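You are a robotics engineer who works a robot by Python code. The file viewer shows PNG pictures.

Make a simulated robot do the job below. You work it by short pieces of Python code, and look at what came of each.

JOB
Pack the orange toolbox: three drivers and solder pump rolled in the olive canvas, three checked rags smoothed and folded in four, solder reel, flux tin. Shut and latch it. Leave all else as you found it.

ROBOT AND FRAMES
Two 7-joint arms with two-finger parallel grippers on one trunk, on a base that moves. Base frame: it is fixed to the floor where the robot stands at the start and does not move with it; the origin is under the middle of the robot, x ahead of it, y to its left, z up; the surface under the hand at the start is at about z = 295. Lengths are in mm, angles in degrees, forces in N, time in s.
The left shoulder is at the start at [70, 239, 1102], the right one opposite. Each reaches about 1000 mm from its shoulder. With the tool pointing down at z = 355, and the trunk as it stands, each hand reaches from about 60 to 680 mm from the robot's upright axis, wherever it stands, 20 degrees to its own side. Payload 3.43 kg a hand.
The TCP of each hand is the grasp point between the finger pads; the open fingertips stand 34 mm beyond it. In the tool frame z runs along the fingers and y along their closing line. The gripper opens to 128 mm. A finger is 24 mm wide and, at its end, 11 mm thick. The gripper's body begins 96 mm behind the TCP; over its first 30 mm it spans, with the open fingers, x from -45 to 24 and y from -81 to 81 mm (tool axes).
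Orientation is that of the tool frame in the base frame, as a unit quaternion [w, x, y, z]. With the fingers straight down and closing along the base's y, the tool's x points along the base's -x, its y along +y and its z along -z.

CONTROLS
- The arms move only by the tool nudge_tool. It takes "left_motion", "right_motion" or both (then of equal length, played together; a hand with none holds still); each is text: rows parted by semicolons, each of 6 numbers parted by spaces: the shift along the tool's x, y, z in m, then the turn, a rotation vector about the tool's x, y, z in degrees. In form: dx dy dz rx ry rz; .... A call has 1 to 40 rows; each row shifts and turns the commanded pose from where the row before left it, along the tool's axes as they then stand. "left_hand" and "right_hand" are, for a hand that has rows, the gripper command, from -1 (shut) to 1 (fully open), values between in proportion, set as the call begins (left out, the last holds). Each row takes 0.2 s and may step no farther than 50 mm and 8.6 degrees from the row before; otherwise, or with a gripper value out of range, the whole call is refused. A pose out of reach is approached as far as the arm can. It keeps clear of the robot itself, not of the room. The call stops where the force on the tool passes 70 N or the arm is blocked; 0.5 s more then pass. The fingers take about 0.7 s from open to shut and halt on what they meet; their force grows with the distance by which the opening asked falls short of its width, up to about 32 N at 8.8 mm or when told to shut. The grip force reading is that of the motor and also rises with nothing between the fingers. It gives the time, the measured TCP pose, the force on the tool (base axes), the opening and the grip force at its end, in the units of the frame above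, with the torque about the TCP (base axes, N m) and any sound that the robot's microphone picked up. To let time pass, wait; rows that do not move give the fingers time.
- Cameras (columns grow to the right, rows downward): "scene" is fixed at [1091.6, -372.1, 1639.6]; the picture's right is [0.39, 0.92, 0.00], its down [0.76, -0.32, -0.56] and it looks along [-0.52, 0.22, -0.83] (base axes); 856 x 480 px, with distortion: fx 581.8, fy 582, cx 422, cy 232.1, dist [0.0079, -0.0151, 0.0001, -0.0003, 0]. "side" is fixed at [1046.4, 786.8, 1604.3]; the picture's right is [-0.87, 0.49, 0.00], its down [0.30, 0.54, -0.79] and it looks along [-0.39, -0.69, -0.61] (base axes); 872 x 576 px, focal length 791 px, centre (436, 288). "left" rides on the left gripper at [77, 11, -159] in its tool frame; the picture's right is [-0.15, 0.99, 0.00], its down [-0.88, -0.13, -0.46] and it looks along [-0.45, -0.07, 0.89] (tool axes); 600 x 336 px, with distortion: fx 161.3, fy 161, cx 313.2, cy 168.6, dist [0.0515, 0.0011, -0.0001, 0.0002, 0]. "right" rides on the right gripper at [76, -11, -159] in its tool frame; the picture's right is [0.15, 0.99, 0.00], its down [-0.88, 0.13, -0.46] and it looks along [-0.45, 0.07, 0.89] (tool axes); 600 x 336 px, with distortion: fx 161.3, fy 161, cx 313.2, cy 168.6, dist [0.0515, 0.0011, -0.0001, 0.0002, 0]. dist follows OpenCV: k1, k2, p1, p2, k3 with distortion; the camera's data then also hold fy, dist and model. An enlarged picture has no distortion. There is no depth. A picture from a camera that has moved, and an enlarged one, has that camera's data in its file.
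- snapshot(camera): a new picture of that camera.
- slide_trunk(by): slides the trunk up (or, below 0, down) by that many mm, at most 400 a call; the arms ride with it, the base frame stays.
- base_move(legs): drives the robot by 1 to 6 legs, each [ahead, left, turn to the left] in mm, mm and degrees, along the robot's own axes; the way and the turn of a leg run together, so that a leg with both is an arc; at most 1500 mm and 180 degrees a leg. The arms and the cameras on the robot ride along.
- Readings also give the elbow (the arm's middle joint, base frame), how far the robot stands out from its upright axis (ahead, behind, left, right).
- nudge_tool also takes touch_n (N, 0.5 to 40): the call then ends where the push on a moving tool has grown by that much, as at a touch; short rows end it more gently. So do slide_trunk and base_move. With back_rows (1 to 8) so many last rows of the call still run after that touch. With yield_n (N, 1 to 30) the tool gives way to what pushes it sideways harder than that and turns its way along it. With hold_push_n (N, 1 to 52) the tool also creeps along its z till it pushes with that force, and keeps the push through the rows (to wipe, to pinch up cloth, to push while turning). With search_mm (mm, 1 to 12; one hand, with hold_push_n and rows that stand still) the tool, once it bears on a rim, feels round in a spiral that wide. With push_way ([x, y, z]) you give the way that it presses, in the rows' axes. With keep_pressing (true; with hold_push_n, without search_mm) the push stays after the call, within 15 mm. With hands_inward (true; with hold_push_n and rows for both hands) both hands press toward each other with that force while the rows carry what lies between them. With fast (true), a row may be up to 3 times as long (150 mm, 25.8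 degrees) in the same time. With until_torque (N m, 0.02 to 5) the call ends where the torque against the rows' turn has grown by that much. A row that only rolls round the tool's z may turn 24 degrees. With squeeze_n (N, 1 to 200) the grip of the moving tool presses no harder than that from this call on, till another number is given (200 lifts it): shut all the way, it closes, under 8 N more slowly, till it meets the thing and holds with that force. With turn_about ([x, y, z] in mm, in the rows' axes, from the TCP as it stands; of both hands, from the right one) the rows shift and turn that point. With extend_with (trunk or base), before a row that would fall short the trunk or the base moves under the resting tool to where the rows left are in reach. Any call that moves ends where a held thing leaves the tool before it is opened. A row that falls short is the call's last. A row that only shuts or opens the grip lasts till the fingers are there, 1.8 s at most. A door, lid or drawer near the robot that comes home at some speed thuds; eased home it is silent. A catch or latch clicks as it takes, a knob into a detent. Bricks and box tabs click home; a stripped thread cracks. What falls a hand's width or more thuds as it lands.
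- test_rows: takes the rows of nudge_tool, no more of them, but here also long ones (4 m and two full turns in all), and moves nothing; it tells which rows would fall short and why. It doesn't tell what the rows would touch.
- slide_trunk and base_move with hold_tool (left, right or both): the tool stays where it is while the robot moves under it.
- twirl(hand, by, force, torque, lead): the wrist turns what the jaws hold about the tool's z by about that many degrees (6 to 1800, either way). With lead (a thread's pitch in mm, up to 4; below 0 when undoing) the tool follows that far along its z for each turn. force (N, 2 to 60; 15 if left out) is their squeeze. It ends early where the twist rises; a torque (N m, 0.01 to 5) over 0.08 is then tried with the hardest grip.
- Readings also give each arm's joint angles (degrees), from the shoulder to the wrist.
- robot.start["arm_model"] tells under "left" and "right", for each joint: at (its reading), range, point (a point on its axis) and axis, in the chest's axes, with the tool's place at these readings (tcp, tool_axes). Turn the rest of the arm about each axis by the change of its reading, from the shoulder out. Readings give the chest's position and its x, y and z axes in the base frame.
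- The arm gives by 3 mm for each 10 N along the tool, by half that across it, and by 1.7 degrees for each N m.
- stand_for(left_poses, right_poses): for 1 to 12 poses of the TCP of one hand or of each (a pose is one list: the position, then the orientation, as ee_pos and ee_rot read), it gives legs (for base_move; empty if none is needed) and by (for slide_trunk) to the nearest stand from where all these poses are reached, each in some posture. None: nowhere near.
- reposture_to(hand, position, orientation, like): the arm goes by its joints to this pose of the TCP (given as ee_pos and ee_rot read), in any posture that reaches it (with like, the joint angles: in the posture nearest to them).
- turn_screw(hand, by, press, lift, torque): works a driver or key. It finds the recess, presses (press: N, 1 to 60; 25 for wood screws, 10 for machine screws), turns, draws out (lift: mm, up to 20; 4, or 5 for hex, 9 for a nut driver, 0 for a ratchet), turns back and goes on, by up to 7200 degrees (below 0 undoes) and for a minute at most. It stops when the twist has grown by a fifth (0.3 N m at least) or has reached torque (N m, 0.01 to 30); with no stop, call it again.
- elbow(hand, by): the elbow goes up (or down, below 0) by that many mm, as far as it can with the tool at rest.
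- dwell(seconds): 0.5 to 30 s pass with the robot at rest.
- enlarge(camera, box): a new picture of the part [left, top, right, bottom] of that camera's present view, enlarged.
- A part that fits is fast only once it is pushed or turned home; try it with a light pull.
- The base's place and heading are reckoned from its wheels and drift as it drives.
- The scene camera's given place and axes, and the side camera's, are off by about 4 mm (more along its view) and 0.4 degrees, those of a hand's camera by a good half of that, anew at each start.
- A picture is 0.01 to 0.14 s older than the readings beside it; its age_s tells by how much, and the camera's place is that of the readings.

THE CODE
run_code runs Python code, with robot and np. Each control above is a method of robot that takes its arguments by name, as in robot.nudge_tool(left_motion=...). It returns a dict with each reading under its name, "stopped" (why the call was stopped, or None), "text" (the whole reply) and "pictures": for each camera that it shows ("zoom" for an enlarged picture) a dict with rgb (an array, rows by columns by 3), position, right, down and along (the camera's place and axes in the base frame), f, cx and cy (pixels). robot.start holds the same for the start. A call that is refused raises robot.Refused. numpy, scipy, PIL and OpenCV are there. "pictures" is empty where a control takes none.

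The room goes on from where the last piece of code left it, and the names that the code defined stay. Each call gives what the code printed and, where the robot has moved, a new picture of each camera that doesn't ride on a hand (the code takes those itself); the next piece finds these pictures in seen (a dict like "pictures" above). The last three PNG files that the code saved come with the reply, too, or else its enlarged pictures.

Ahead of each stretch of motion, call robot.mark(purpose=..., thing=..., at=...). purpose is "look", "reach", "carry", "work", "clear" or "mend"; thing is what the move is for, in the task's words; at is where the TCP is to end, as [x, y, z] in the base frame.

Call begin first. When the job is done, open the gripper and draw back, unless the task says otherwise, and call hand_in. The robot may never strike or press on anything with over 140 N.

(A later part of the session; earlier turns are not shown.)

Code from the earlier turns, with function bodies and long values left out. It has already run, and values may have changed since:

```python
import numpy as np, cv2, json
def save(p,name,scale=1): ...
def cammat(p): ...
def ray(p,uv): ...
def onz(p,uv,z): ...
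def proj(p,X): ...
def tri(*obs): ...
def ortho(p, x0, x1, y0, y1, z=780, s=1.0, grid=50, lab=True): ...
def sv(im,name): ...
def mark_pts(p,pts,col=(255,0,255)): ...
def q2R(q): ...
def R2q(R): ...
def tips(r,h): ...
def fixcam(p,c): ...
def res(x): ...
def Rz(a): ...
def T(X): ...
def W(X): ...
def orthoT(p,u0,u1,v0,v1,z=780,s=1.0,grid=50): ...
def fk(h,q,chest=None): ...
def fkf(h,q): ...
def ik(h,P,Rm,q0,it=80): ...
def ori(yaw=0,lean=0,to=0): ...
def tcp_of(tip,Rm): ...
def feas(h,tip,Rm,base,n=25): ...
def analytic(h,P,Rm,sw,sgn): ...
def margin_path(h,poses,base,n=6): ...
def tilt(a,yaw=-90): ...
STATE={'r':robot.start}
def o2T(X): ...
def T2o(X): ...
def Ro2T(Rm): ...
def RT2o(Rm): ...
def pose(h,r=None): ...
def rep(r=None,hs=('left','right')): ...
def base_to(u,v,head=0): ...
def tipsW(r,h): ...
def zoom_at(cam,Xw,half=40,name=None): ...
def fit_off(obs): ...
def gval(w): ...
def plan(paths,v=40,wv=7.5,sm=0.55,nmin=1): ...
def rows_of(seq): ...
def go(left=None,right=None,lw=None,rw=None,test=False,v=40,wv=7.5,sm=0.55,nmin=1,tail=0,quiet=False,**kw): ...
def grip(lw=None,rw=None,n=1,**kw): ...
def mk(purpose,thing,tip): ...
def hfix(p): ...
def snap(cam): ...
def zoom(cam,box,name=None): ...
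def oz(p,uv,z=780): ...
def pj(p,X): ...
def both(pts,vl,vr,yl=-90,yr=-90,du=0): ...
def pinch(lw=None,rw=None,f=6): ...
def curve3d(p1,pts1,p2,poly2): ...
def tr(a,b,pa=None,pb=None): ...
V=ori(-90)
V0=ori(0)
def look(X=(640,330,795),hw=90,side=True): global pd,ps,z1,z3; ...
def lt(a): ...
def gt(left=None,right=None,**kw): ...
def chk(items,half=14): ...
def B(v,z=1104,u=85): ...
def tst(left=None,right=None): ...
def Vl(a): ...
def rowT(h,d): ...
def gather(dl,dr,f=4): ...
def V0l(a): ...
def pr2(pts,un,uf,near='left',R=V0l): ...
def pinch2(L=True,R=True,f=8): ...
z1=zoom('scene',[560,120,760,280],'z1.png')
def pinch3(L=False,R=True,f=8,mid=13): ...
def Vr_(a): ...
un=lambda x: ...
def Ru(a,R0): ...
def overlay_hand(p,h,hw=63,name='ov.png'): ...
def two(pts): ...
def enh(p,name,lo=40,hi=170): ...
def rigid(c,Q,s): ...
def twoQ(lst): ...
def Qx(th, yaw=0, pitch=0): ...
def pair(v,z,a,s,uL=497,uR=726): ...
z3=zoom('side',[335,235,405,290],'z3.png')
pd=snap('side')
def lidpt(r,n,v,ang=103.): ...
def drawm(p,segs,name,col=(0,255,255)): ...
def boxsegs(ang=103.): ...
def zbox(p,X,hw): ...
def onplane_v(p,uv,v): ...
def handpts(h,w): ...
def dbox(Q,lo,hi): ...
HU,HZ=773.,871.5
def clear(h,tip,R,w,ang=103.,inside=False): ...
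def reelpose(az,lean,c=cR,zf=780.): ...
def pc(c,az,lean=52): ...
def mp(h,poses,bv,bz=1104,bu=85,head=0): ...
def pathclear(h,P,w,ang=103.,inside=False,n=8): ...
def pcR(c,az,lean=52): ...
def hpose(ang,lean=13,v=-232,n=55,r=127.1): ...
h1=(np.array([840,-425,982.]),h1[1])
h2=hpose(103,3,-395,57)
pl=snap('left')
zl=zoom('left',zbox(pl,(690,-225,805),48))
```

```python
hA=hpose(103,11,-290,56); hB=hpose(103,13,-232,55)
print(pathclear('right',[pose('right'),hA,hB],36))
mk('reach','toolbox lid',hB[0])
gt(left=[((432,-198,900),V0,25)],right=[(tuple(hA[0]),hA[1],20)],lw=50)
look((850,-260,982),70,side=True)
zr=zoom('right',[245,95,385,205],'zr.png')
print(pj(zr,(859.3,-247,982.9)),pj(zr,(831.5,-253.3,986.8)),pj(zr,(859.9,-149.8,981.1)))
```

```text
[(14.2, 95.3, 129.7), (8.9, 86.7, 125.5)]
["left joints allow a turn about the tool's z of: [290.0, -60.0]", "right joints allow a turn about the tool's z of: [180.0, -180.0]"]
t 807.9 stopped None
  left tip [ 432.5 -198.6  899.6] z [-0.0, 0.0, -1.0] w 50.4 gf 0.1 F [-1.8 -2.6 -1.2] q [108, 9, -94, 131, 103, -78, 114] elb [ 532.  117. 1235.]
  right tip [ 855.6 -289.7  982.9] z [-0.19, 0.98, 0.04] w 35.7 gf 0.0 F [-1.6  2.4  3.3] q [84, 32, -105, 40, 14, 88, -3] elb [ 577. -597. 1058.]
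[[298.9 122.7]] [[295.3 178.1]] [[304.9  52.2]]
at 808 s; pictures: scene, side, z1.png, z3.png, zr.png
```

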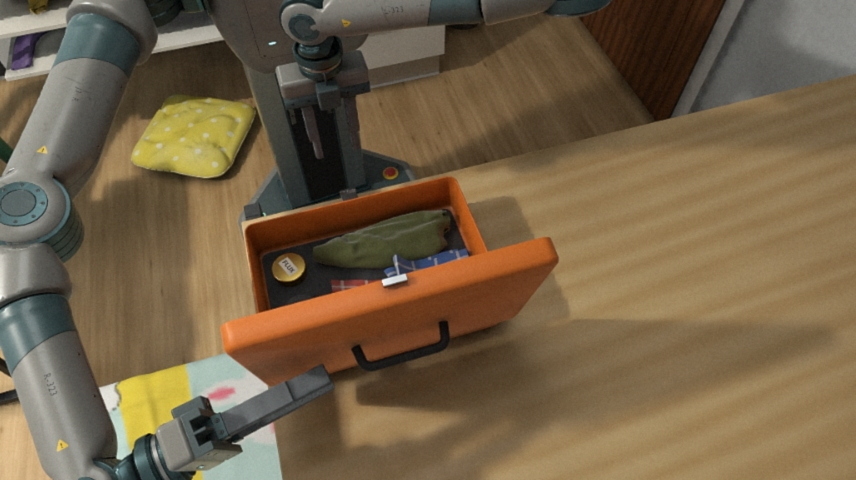

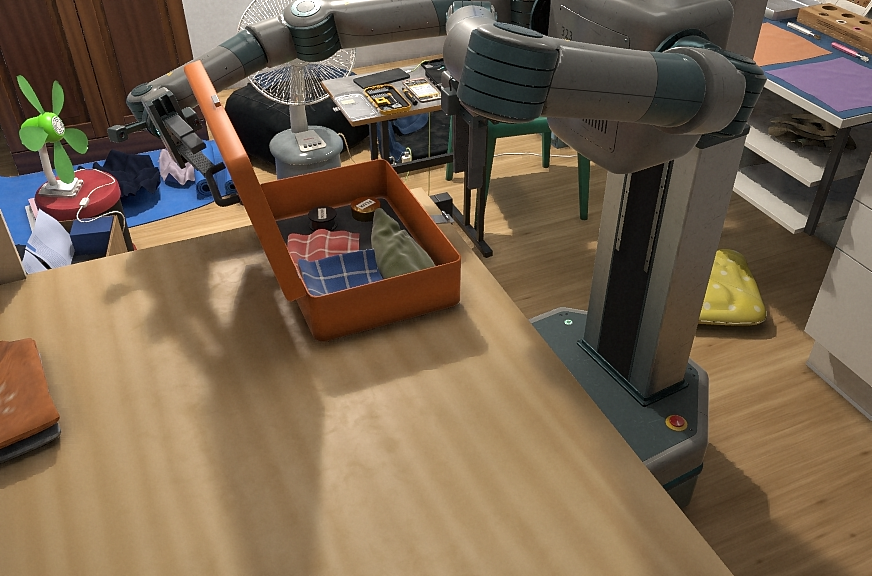

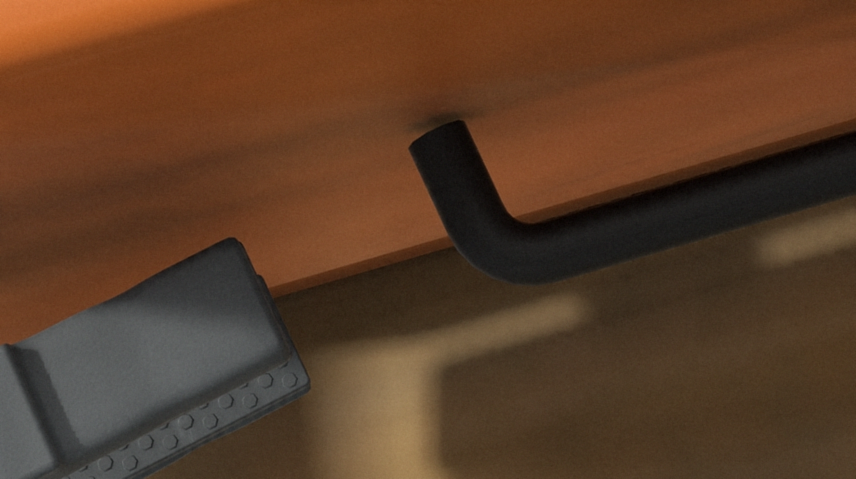

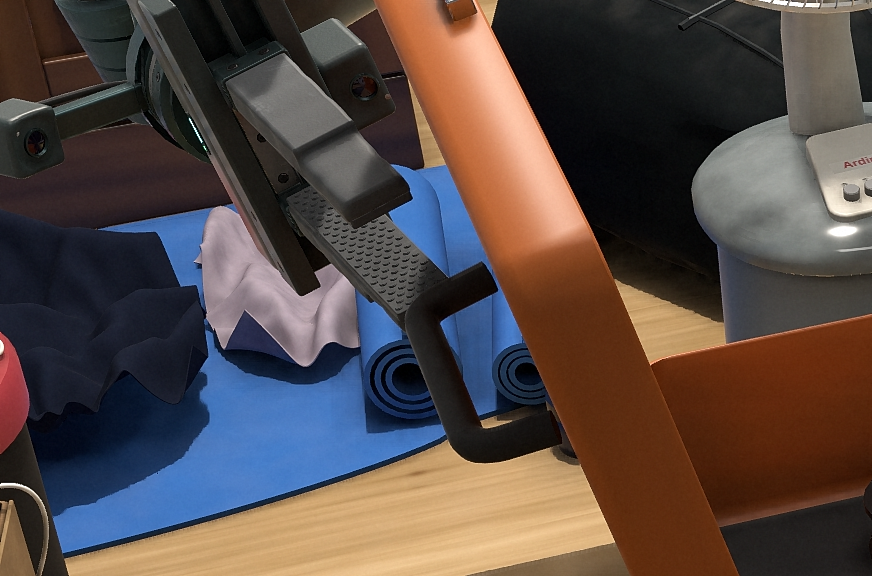

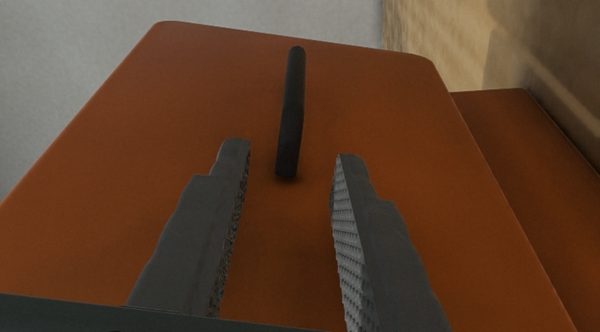

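```python
tip,R=pose('right')
for s in (1,-1): print(np.round(pj(zr,tip+R@np.array([12,s*17.85,0])),1))
print(np.round(tip,1), (tip-np.array([HU,0,HZ]))@np.array([-np.cos(np.radians(103)),0,np.sin(np.radians(103))]))
```

```text
[[344.3 156. ]]
[[258.7 143.9]]
[ 855.6 -289.7  982.9] 127.13583106034031
at 808 s; pictures: none, as the robot has not moved
```

```python
gt(right=[(tuple(hB[0]),hB[1],12)],touch_n=8)
grip(rw=0,n=1,squeeze_n=20)
look((850,-260,982),70,side=True)
```

```text
["right joints allow a turn about the tool's z of: [180.0, -180.0]"]
t 810.8 stopped None
  right tip [ 855.7 -232.1  982.8] z [-0.22, 0.98, 0.05] w 35.7 gf 0.1 F [ 1.3  0.2 -0.5] q [84, 28, -103, 40, 13, 86, -2] elb [ 587. -563. 1054.]
["right joints allow a turn about the tool's z of: [180.0, -180.0]"]
t 811.9 stopped None
  right tip [ 855.4 -231.7  984.2] z [-0.22, 0.97, 0.05] w 12.0 gf 18.9 F [2.  1.3 2.1] q [84, 27, -103, 39, 13, 86, -2] elb [ 588. -561. 1053.]
at 812 s; pictures: scene, side, z1.png, z3.png
```

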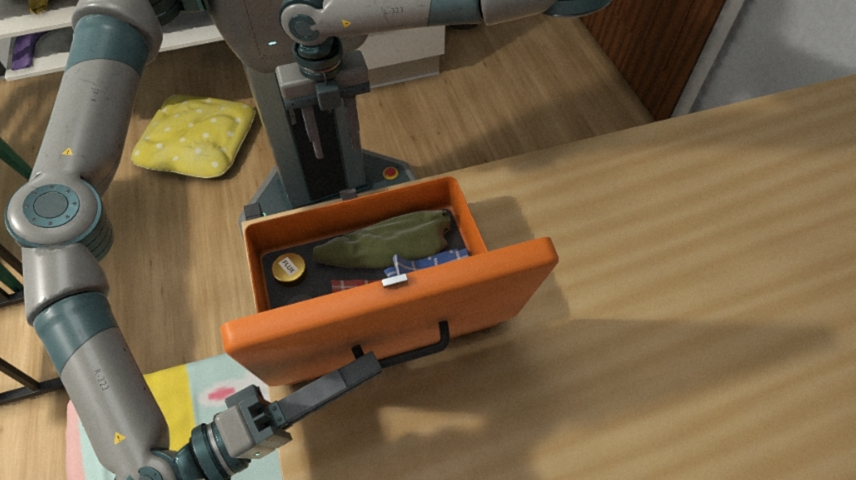

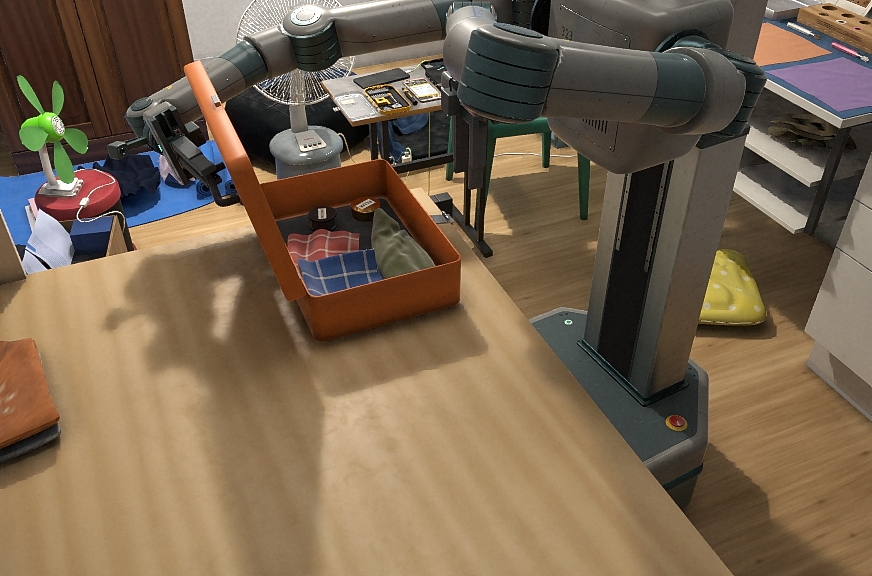

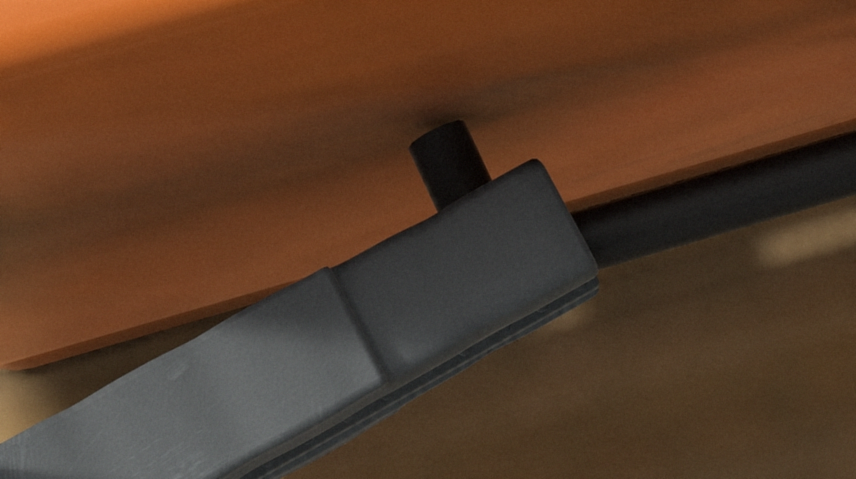

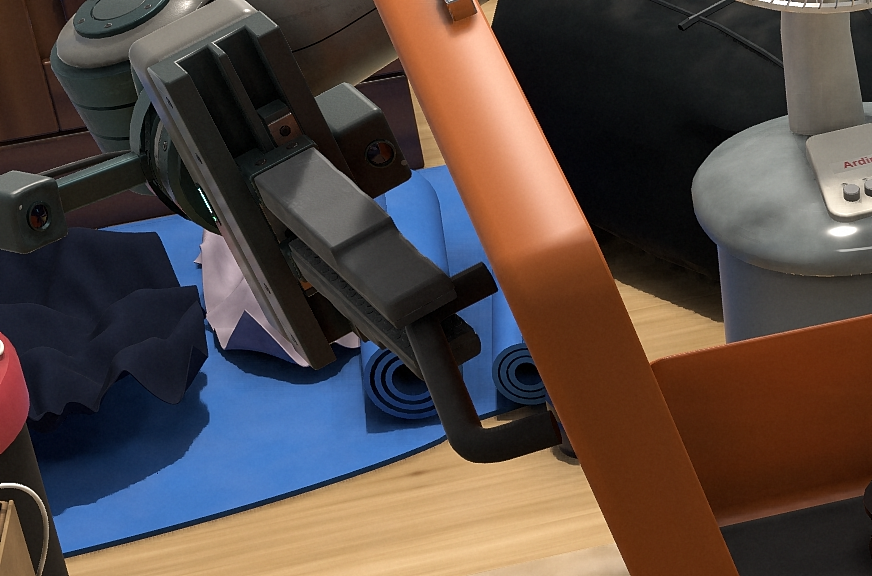

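```python
def arc(a0,a1,step,r=128.0):
    n=int(np.ceil(abs(a1-a0)/step)); A=np.linspace(a0,a1,n+1)[1:]
    return [(tuple(hpose(a,13,-232,55,r)[0]),hpose(a,13,-232,55,r)[1],30) for a in A]
mk('work','toolbox lid',hpose(0)[0])
gt(right=arc(103,50,5.5))
look((700,-200,930),230,side=True)
drawm(z1,boxsegs(50),'ov1.png'); drawm(z3,boxsegs(50),'ov3.png')
print([l for l in STATE['r']['text'].split('\n') if 'torque' in l or 'sound' in l or 'heard' in l])
```

```text
["right joints allow a turn about the tool's z of: [240.0, -170.0]"]
t 814.1 stopped None
  right tip [ 732.1 -231.3 1004.8] z [-0.18, 0.97, -0.14] w 12.0 gf 18.5 F [0.7 1.3 1.1] q [90, 49, -99, 88, -4, 55, -45] elb [ 516. -704. 1099.]
['left_torque: [0.4, -0.37, -0.01]', 'right_torque: [0.38, -0.18, 0.23]']
at 814 s; pictures: scene, side, z3.png, ov1.png, ov3.png
```

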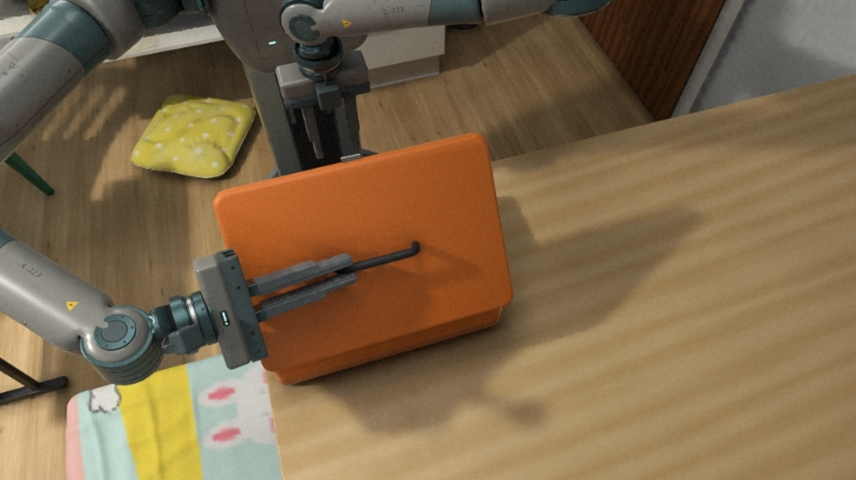

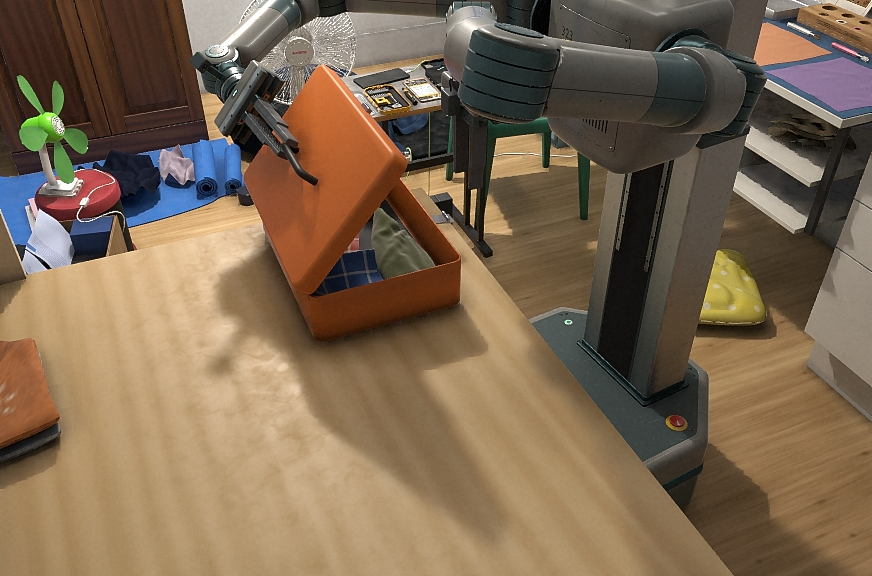

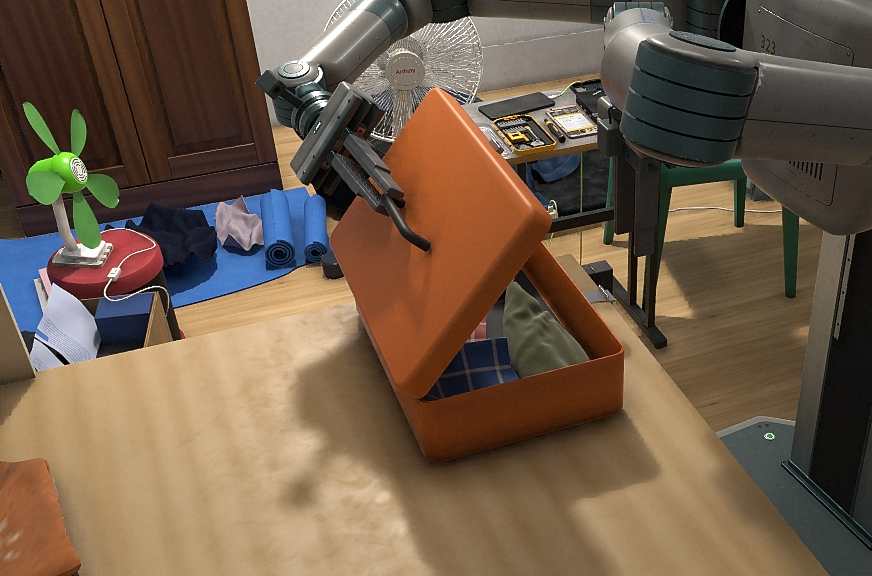

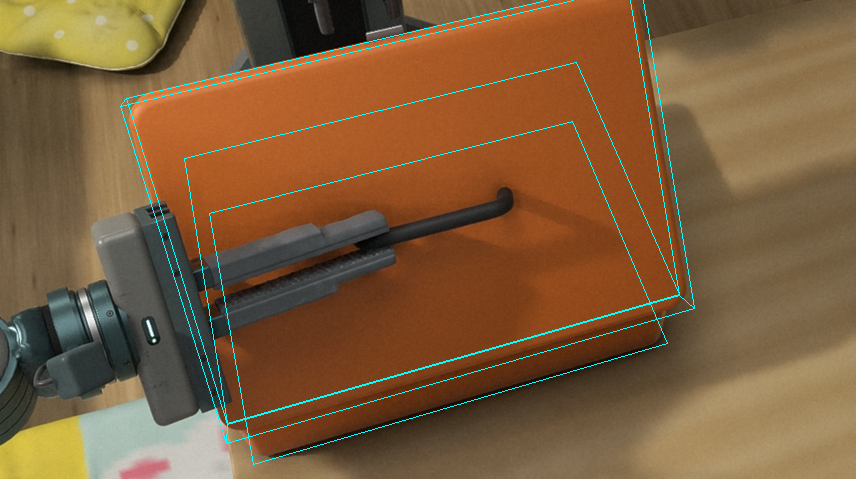

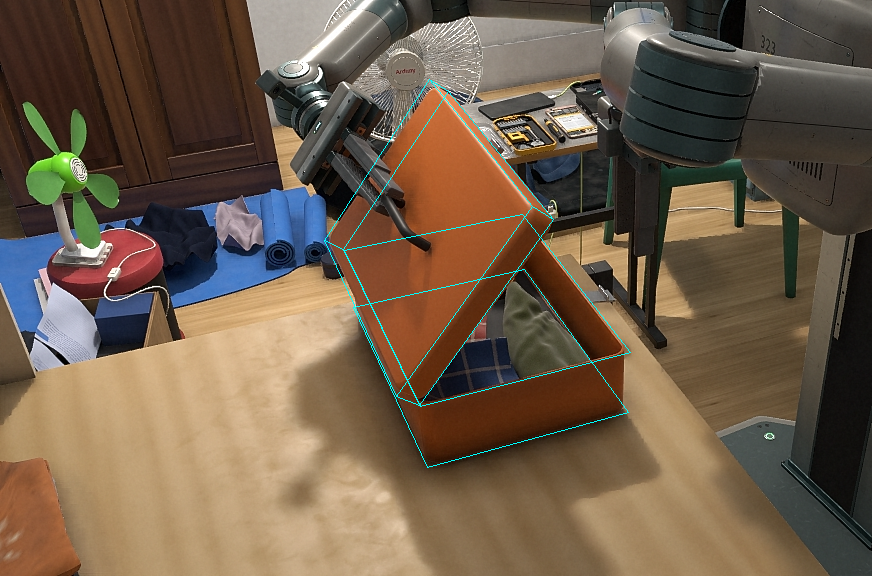

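```python
gt(right=arc(50,18,5.4)+arc(18,7,3.7))
gt(right=arc(7,-2,1.0),touch_n=7)
print([l for l in STATE['r']['text'].split('\n') if 'torque' in l or 'sound' in l or 'heard' in l or 'stop' in l])
look((600,-200,870),130,side=True)
zl=zoom('left',[240,130,400,240],'zl.png')
```

```text
["right joints allow a turn about the tool's z of: [300.0, -130.0]"]
t 816.3 stopped None
  right tip [ 652.5 -231.3  940.8] z [-0.03, 0.97, -0.23] w 12.0 gf 19.1 F [-0.6  4.8 -1.5] q [81, 60, -93, 112, -20, 32, -78] elb [ 458. -761. 1061.]
["right joints allow a turn about the tool's z of: [310.0, -120.0]", 'heard: thud', "stopped in row 3 (right hand): the force on the tool changed by as much as was asked; the commanded pose now lies on the row's line, as far along as the tool got"]
t 817.9 stopped stopped in row 3 (right hand): the force on the tool changed by as much as was asked; the commanded pose now lies on the row's line, as far along as the tool got
  right tip [ 646.3 -231.2  928.6] z [0.0, 0.98, -0.22] w 12.0 gf 18.5 F [1.5 5.1 0.6] q [77, 60, -91, 114, -22, 29, -85] elb [ 450. -766. 1046.]
['left_torque: [0.46, -0.37, 0.02]', 'right_torque: [0.2, -0.09, 0.07]', 'heard: thud', "stopped in row 3 (right hand): the force on the tool changed by as much as was asked; the commanded pose now lies on the row's line, as far along as the tool got"]
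at 818 s; pictures: scene, side, z1.png, z3.png, zl.png
```

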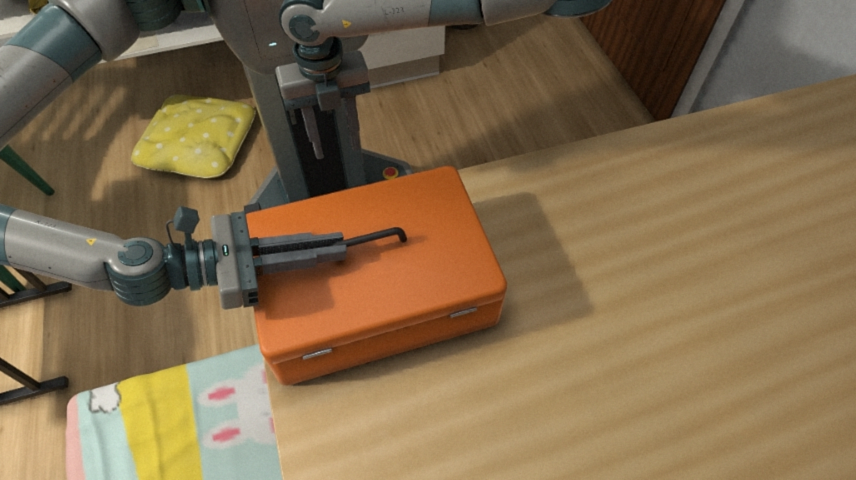

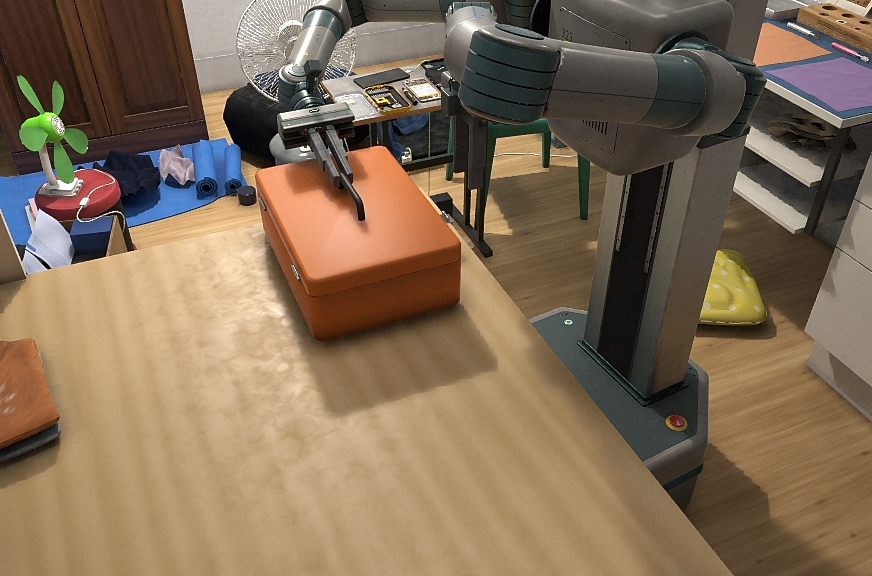

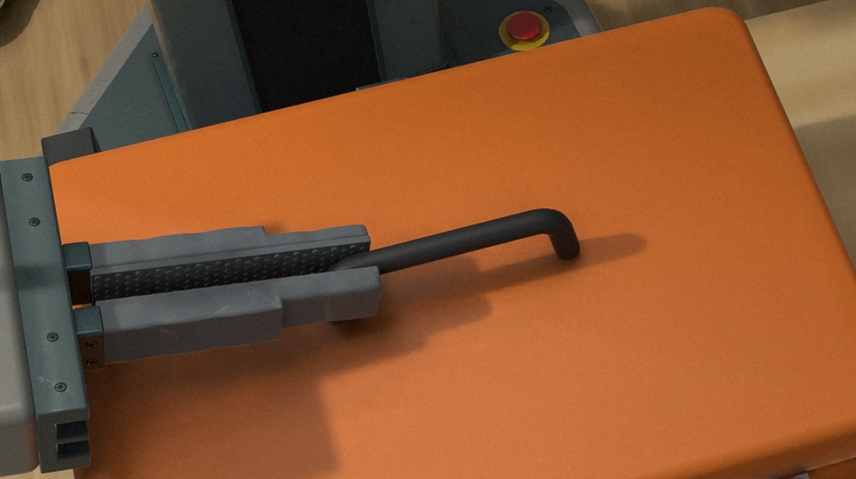

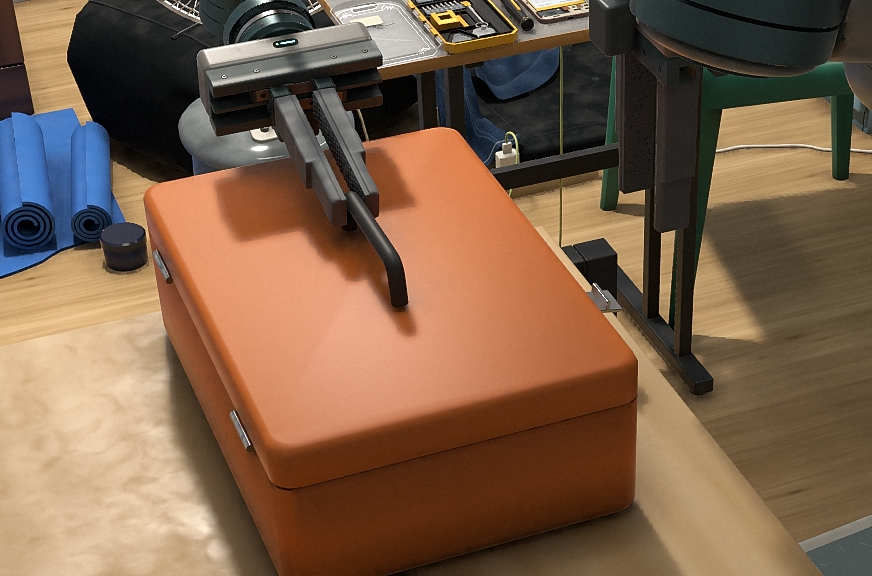

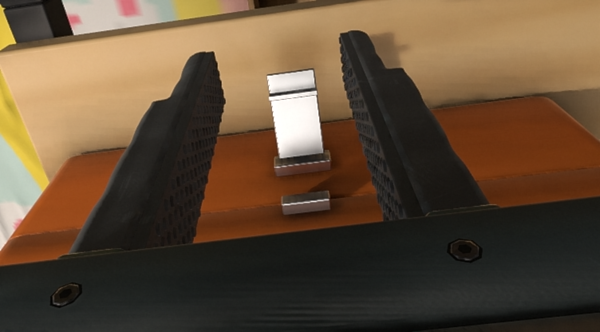

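```python
zl=zoom('left',[298,146,342,192],'zl.png')
zs=zoom('side',zbox(pd,(490,-197,845),22),'zs.png')
pl=snap('left')
def P_(X): return np.round(pj(zl,X)[0])
for X in [(462.3,-182.2,827.6),(462.5,-209.3,828.3),(473.4,-181.8,837.8),(473.3,-209.3,837.8),(520,-196,871)]: print(X,P_(X),np.round(pj(zs,X)[0]))
```

```text
(462.3, -182.2, 827.6) [334.  49.] [726. 445.]
(462.5, -209.3, 828.3) [224.  66.] [625. 319.]
(473.4, -181.8, 837.8) [344. 108.] [637. 391.]
(473.3, -209.3, 837.8) [230. 123.] [538. 268.]
(520, -196, 871) [315. 356.] [194. 161.]
at 818 s; pictures: zl.png, zs.png
```

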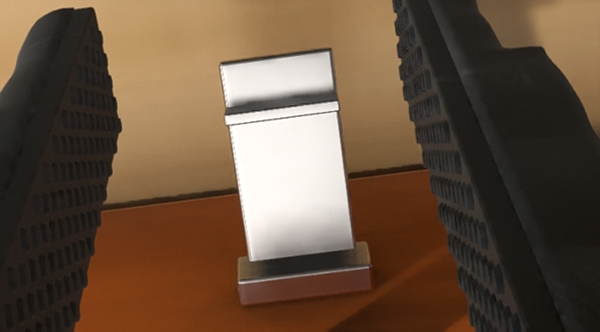

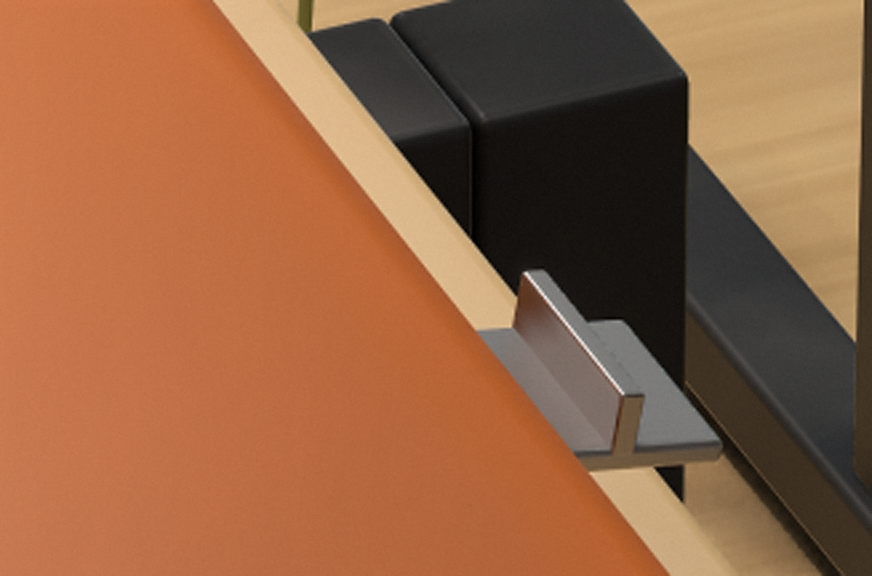

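```python
for n,a,b in [('tip+',(331,48),(721,447)),('tip-',(221,63),(624,321)),('rib+',(339,106),(633,395)),('rib-',(225,120),(533,271))]:
    print(n,tr(a,b,zl,zs))
def onplane_u(p,uv,u):
    a=oz(p,uv,800.);b=oz(p,uv,900.);t=(u-a[0])/(b[0]-a[0]);return a+t*(b-a)
# hinge block: back edge of its top on the wall, front edge of top
for a in [(240,305),(371,290)]: print('block top/wall',np.round(onplane_u(zl,a,520),1))
zk=zoom('left',[305,180,345,215],'zk.png')
zb_=onplane_u(zl,(240,305),520)[2]
for a in [(238,281),(370,266)]: print('block top front',np.round(oz(zl,a,zb_),1))
# flap root: same v as the flap edges
print('flap root',np.round(onplane_v(zl,(354,248),-182.7),1),np.round(onplane_v(zl,(249,260),-210),1))
tip,R=pose('left')
for s in (1,-1): print(np.round(pj(zl,tip+R@np.array([-12,s*25.2,0])),1))
```

```text
tip+ (array([ 462.3, -183. ,  826.8]), array([0.2, 0.2]))
tip- (array([ 462.1, -209.9,  827.4]), array([0.2, 0.2]))
rib+ (array([ 473.4, -182.9,  836.7]), array([0., 0.]))
rib- (array([ 473.2, -210.6,  836.5]), array([0.2, 0.2]))
block top/wall [ 520.  -213.8  846. ]
block top/wall [ 520.  -180.7  846.6]
block top front [ 512.8 -213.3  846. ]
block top front [ 513.3 -180.3  846. ]
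flap root [ 539.3 -182.7  794.3] [ 509.6 -210.   842. ]
[[399.3  93.9]]
[[123.8 130.8]]
at 818 s; pictures: zk.png
```

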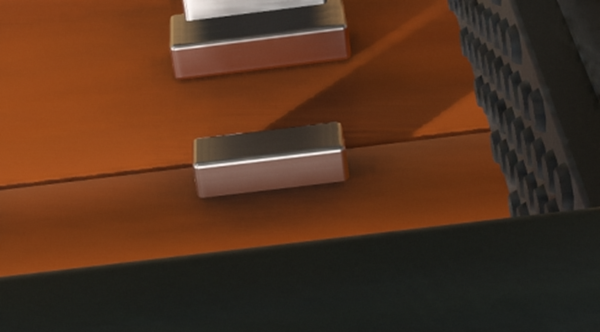

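```python
for a in [(199,197),(346,180)]: print('keeper top/wall',np.round(onplane_u(zk,a,520),1))
zk_=onplane_u(zk,(199,197),520)[2]
kf=[oz(zk,a,zk_) for a in [(194,165),(343,150)]]; print('keeper top front',np.round(kf,1))
for a in [(195,138),(341,122)]: print('keeper bottom front',np.round(onplane_u(zk,a,kf[0][0]),1))
for a in [(100,176),(420,138)]: print('seam',np.round(onplane_u(zk,a,520),1))
for a in [(238,258),(367,241)]: print('block bottom front',np.round(onplane_u(zl,a,513),1))
# flap root on the flap's own plane (top face through tip and rib root, 12.5 deg)
def onflap(p,uv,sl):
    a=oz(p,uv,800.);b=oz(p,uv,900.);f=lambda X:X[2]-(827.1+(X[0]-462.2)*np.tan(np.radians(sl)))
    t=f(a)/(f(a)-f(b));return a+t*(b-a)
for sl in (10,12.5,15): print(sl,np.round(onflap(zl,(354,248),sl),1),np.round(onflap(zl,(249,260),sl),1))
for a in [(100,209),(420,168)]: print('box foot',np.round(oz(zl,a,780),1))
```

```text
keeper top/wall [ 520.  -209.3  882.6]
keeper top/wall [ 520.  -184.3  882.8]
keeper top front [[ 513.2 -209.2  882.6]
 [ 513.8 -184.2  882.6]]
keeper bottom front [ 513.2 -208.9  875.1]
keeper bottom front [ 513.2 -183.8  875.6]
seam [ 520.  -226.7  873.5]
seam [ 520.  -170.5  873.7]
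block bottom front [ 513.  -213.3  834.9]
block bottom front [ 513.  -179.9  834.6]
10 [ 513.6 -183.5  836.2] [ 513.3 -210.5  836.1]
12.5 [ 512.3 -183.5  838.2] [ 512.  -210.3  838.1]
15 [ 511.1 -183.5  840.2] [ 510.8 -210.2  840.1]
box foot [ 522.9 -257.9  780. ]
box foot [ 523.1 -159.8  780. ]
at 818 s; pictures: none, as the robot has not moved
```

```python
mk('reach','toolbox latch',(461,-196.5,817))
gt(left=[((457,-196.5,850),V0,22),((461,-196.5,817),V0,12)],lw=44)
grip(lw=0,n=1,squeeze_n=8)
zl=zoom('left',[270,120,360,200],'zl.png')
zs=zoom('side',zbox(pd,(480,-197,850),35),'zs.png')
```

```text
["left joints allow a turn about the tool's z of: [280.0, -60.0]"]
t 819.8 stopped None
  left tip [ 461.2 -196.3  817.4] z [-0.0, 0.0, -1.0] w 44.3 gf 0.0 F [-1.6 -2.5 -0.8] q [100, 9, -102, 128, 92, -76, 112] elb [ 546.  119. 1171.]
["left joints allow a turn about the tool's z of: [280.0, -60.0]"]
t 821.3 stopped None
  left tip [ 461.2 -196.8  817.1] z [-0.0, 0.0, -1.0] w 27.7 gf 9.5 F [-3.1 -4.8 -1. ] q [100, 9, -102, 128, 92, -76, 112] elb [ 546.  119. 1170.]
at 821 s; pictures: scene, side, zl.png, zs.png
```

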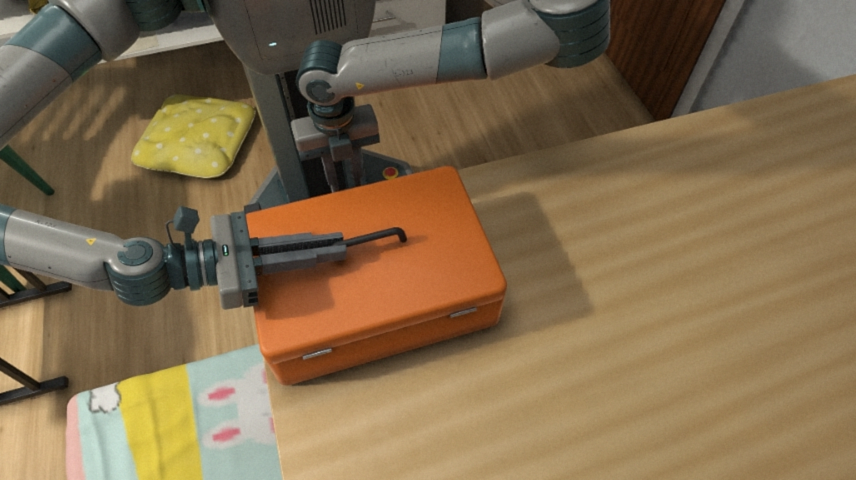

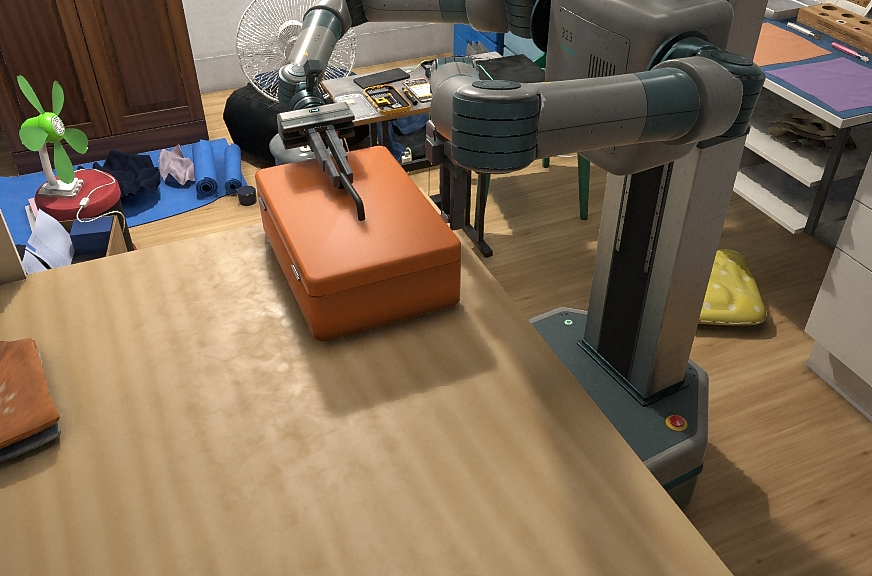

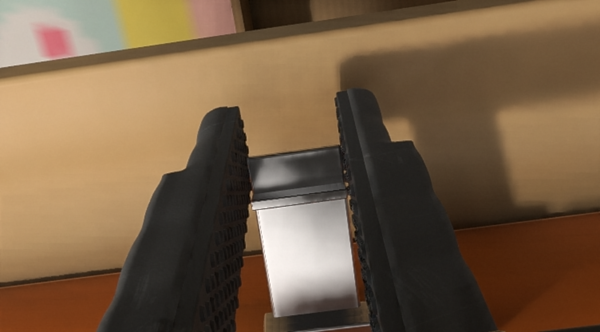

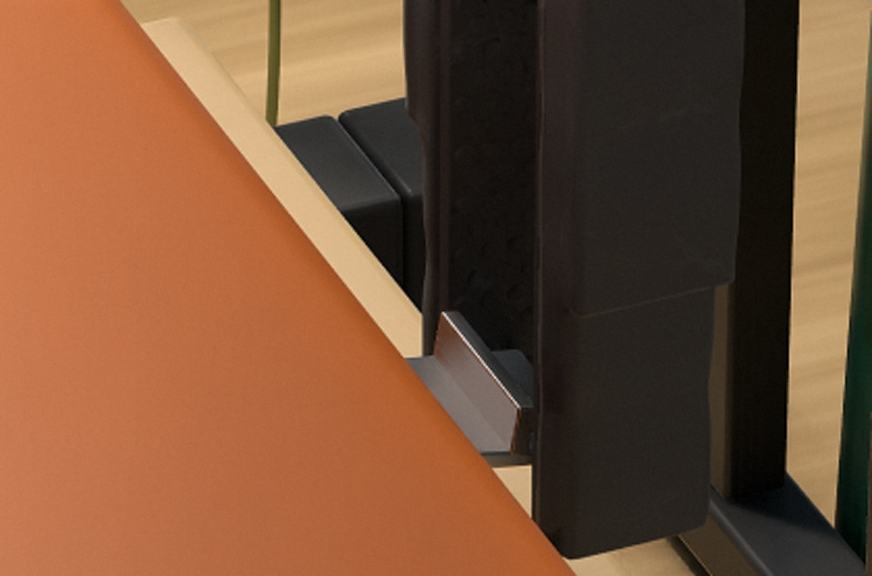

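```python
def lt(th,Hu=516.,Hz=838.,rr=50.,off=(-6.2,-10.)):
    t=np.radians(th); return (Hu-rr*np.cos(t)+off[0],-196.8,Hz+rr*np.sin(t)+off[1])
mk('work','toolbox latch',lt(88))
gt(left=[(lt(a),V0,12) for a in (-6,3,14,26,38,50,59,65)],tail=1)
zl=zoom('left',[270,120,360,200],'zl.png')
zs=zoom('side',zbox(pd,(495,-197,875),35),'zs.png')
print([l for l in STATE['r']['text'].split('\n') if 'heard' in l or 'stop' in l])
```

```text
["left joints allow a turn about the tool's z of: [270.0, -70.0]"]
t 823.4 stopped None
  left tip [ 487.4 -197.   873.4] z [-0.0, -0.0, -1.0] w 27.9 gf 10.0 F [-3.8 -5.  -2.6] q [104, 11, -97, 124, 100, -79, 105] elb [ 536.  133. 1204.]
[]
at 823 s; pictures: scene, side, zl.png, zs.png
```

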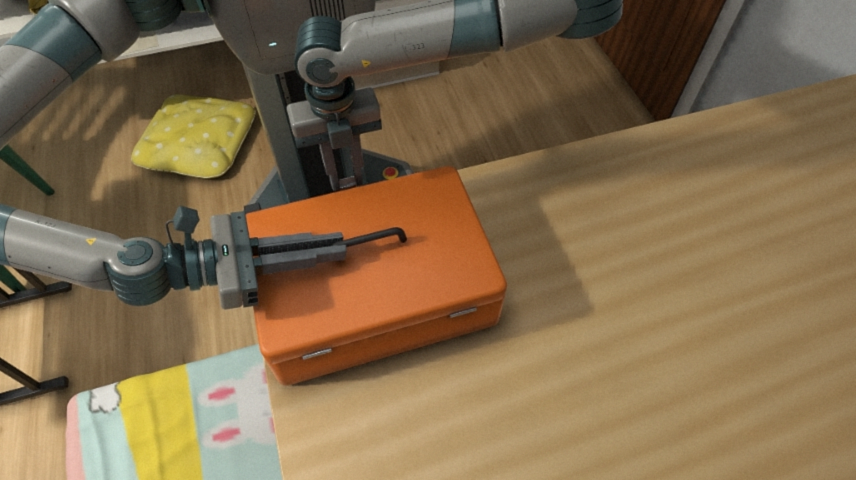

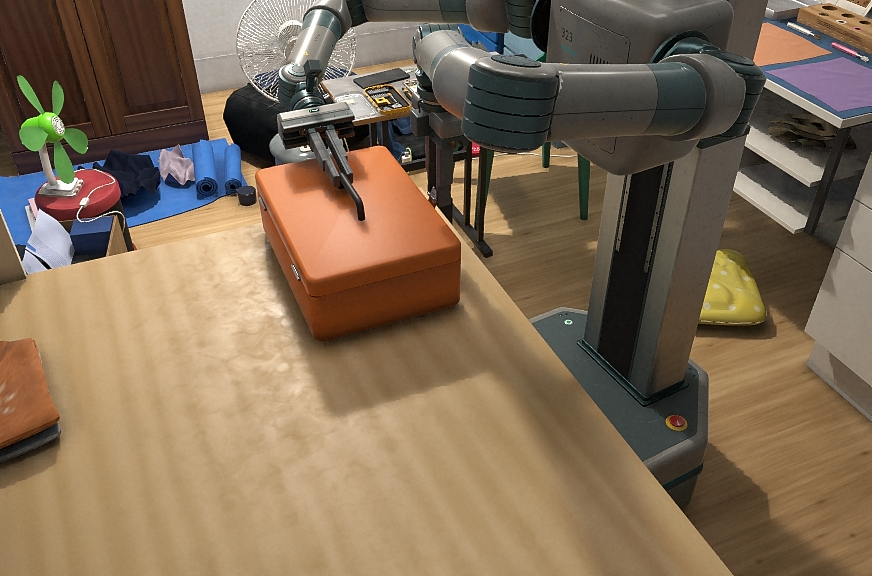

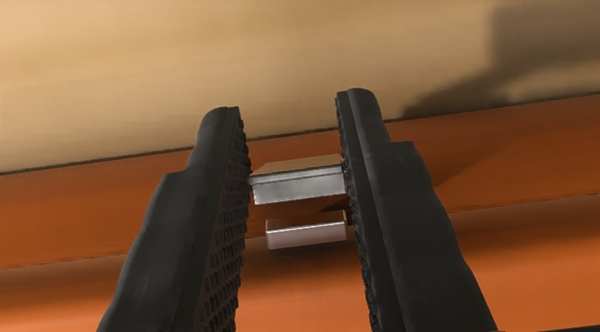

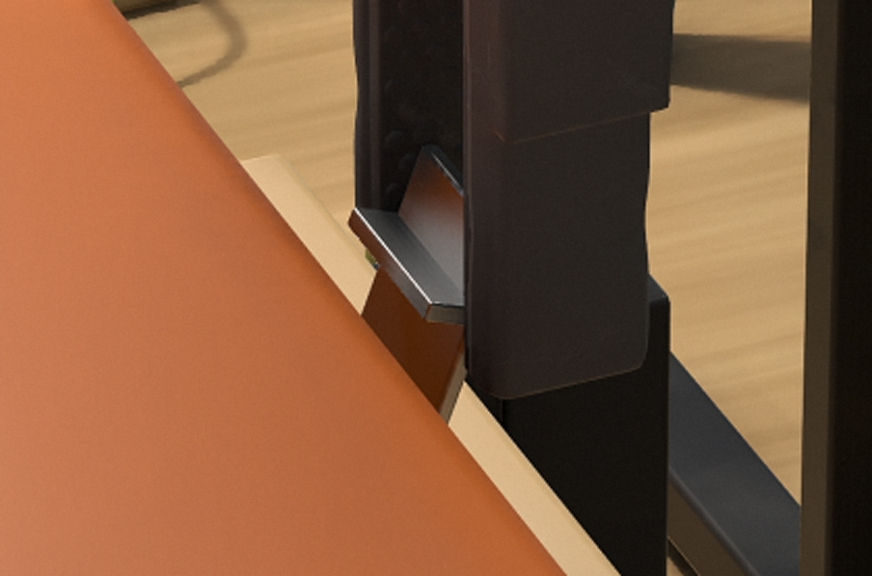

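```python
gt(left=[(lt(a),V0,6) for a in (72,78,83,87.5)],lw=0,squeeze_n=16,touch_n=16,tail=1)
print([l for l in STATE['r']['text'].split('\n') if 'heard' in l or 'stop' in l])
zl=zoom('left',[280,130,350,195],'zl.png')
zs=zoom('side',zbox(pd,(505,-197,885),30),'zs.png')
```

```text
["left joints allow a turn about the tool's z of: [270.0, -70.0]", 'heard: click']
t 825.1 stopped None
  left tip [ 504.3 -196.7  877.9] z [-0.01, -0.0, -1.0] w 27.7 gf 15.4 F [-10.2  -2.5  -0.5] q [104, 12, -96, 121, 100, -80, 101] elb [ 536.  137. 1203.]
['heard: click']
at 825 s; pictures: scene, side, zl.png, zs.png
```

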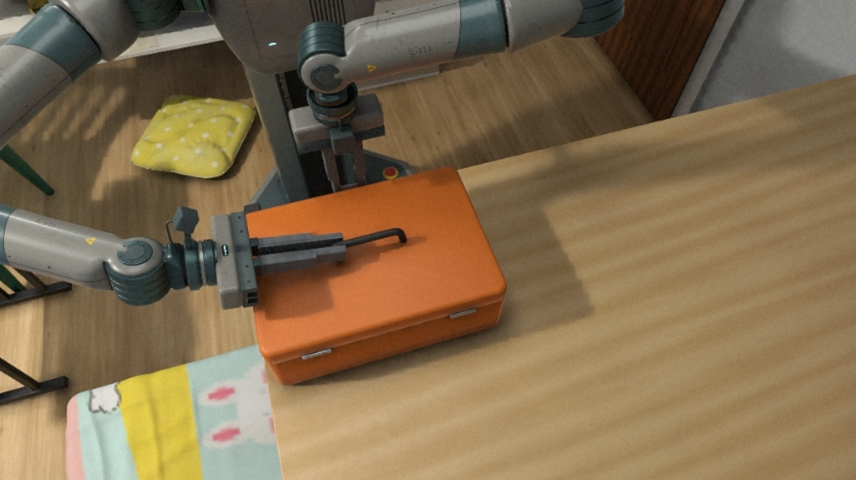

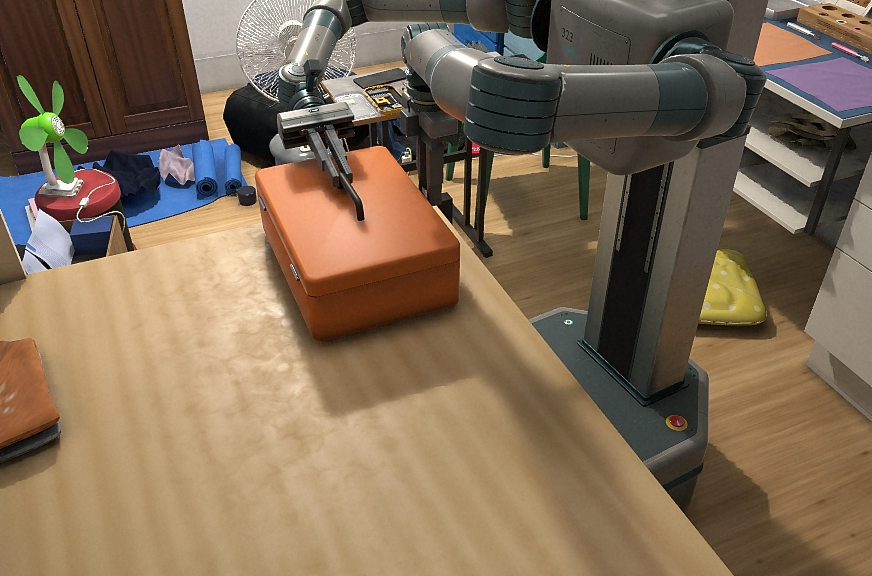

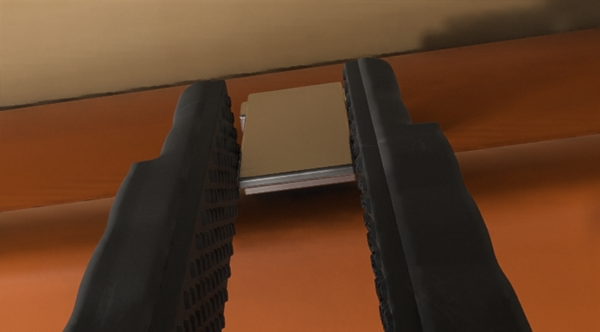

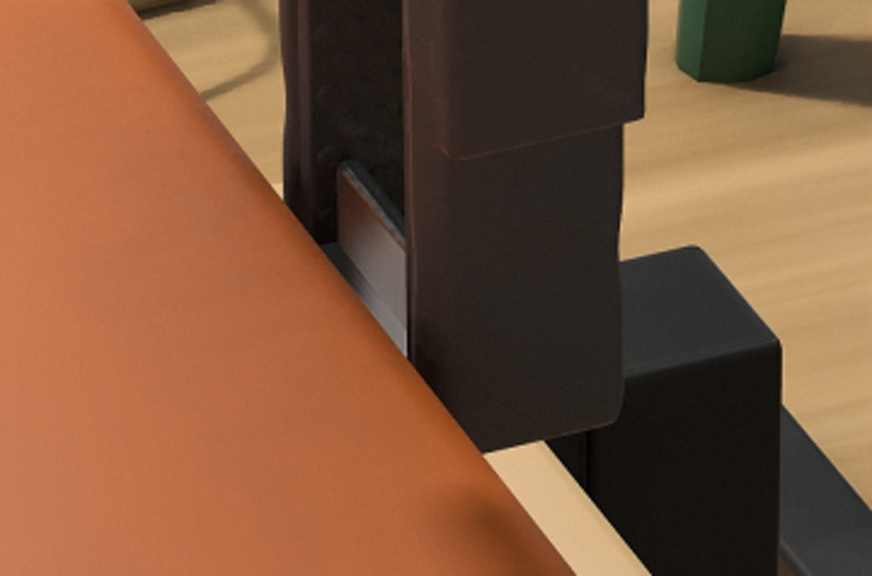

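```python
mk('clear','toolbox latch',(440,-190,915))
grip(lw=46,n=1,squeeze_n=200)
gt(left=[((480,-196,890),V0,15),((440,-190,915),V0,20)])
rep()
zl0=zoom('left',[290,150,350,210],'zl0.png')
mk('work','toolbox lid',(646,-231,933))
tip,R=pose('right')
gt(right=[(tuple(tip+np.array([0,0,5.])),R,1.2)],touch_n=7,tail=2)
print([l for l in STATE['r']['text'].split('\n') if 'heard' in l or 'stop' in l or 'mean' in l])
zl=zoom('left',[290,150,350,210],'zl.png')
zs=zoom('side',zbox(pd,(560,-60,860),90),'zs.png')
```

```text
["left joints allow a turn about the tool's z of: [270.0, -70.0]"]
t 826.5 stopped None
  left tip [ 504.7 -197.   878.1] z [-0.01, -0.0, -1.0] w 45.6 gf 0.1 F [-0.4 -0.2  0.2] q [104, 11, -96, 121, 100, -80, 101] elb [ 536.  136. 1203.]
["left joints allow a turn about the tool's z of: [290.0, -120.0]"]
t 828.2 stopped None
  left tip [ 443.1 -189.7  914.1] z [0.01, 0.0, -1.0] w 45.6 gf 0.1 F [ 0.9  0.5 -0.4] q [109, 11, -92, 130, 104, -80, 112] elb [ 526.  131. 1239.]
t 828.2 stopped None
  left tip [ 443.1 -189.7  914.1] z [0.01, 0.0, -1.0] w 45.6 gf 0.1 F [ 0.9  0.5 -0.4] q [109, 11, -92, 130, 104, -80, 112] elb [ 526.  131. 1239.]
  right tip [ 647.  -232.   928.4] z [0.0, 0.97, -0.23] w 12.0 gf 18.5 F [2.8 6.6 0.3] q [77, 61, -91, 114, -22, 29, -84] elb [ 449. -767. 1048.]
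["right joints allow a turn about the tool's z of: [310.0, -120.0]", "stopped in row 5 (right hand): the force on the tool changed by as much as was asked; the commanded pose now lies on the row's line, as far along as the tool got"]
t 829.6 stopped stopped in row 5 (right hand): the force on the tool changed by as much as was asked; the commanded pose now lies on the row's line, as far along as the tool got
  right tip [ 646.2 -233.5  928.5] z [0.01, 0.97, -0.23] w 12.0 gf 18.5 F [-0.3  1.  -1.9] q [78, 61, -92, 114, -22, 29, -84] elb [ 448. -768. 1050.]
["stopped in row 5 (right hand): the force on the tool changed by as much as was asked; the commanded pose now lies on the row's line, as far along as the tool got"]
at 830 s; pictures: scene, side, zl0.png, zl.png, zs.png
```

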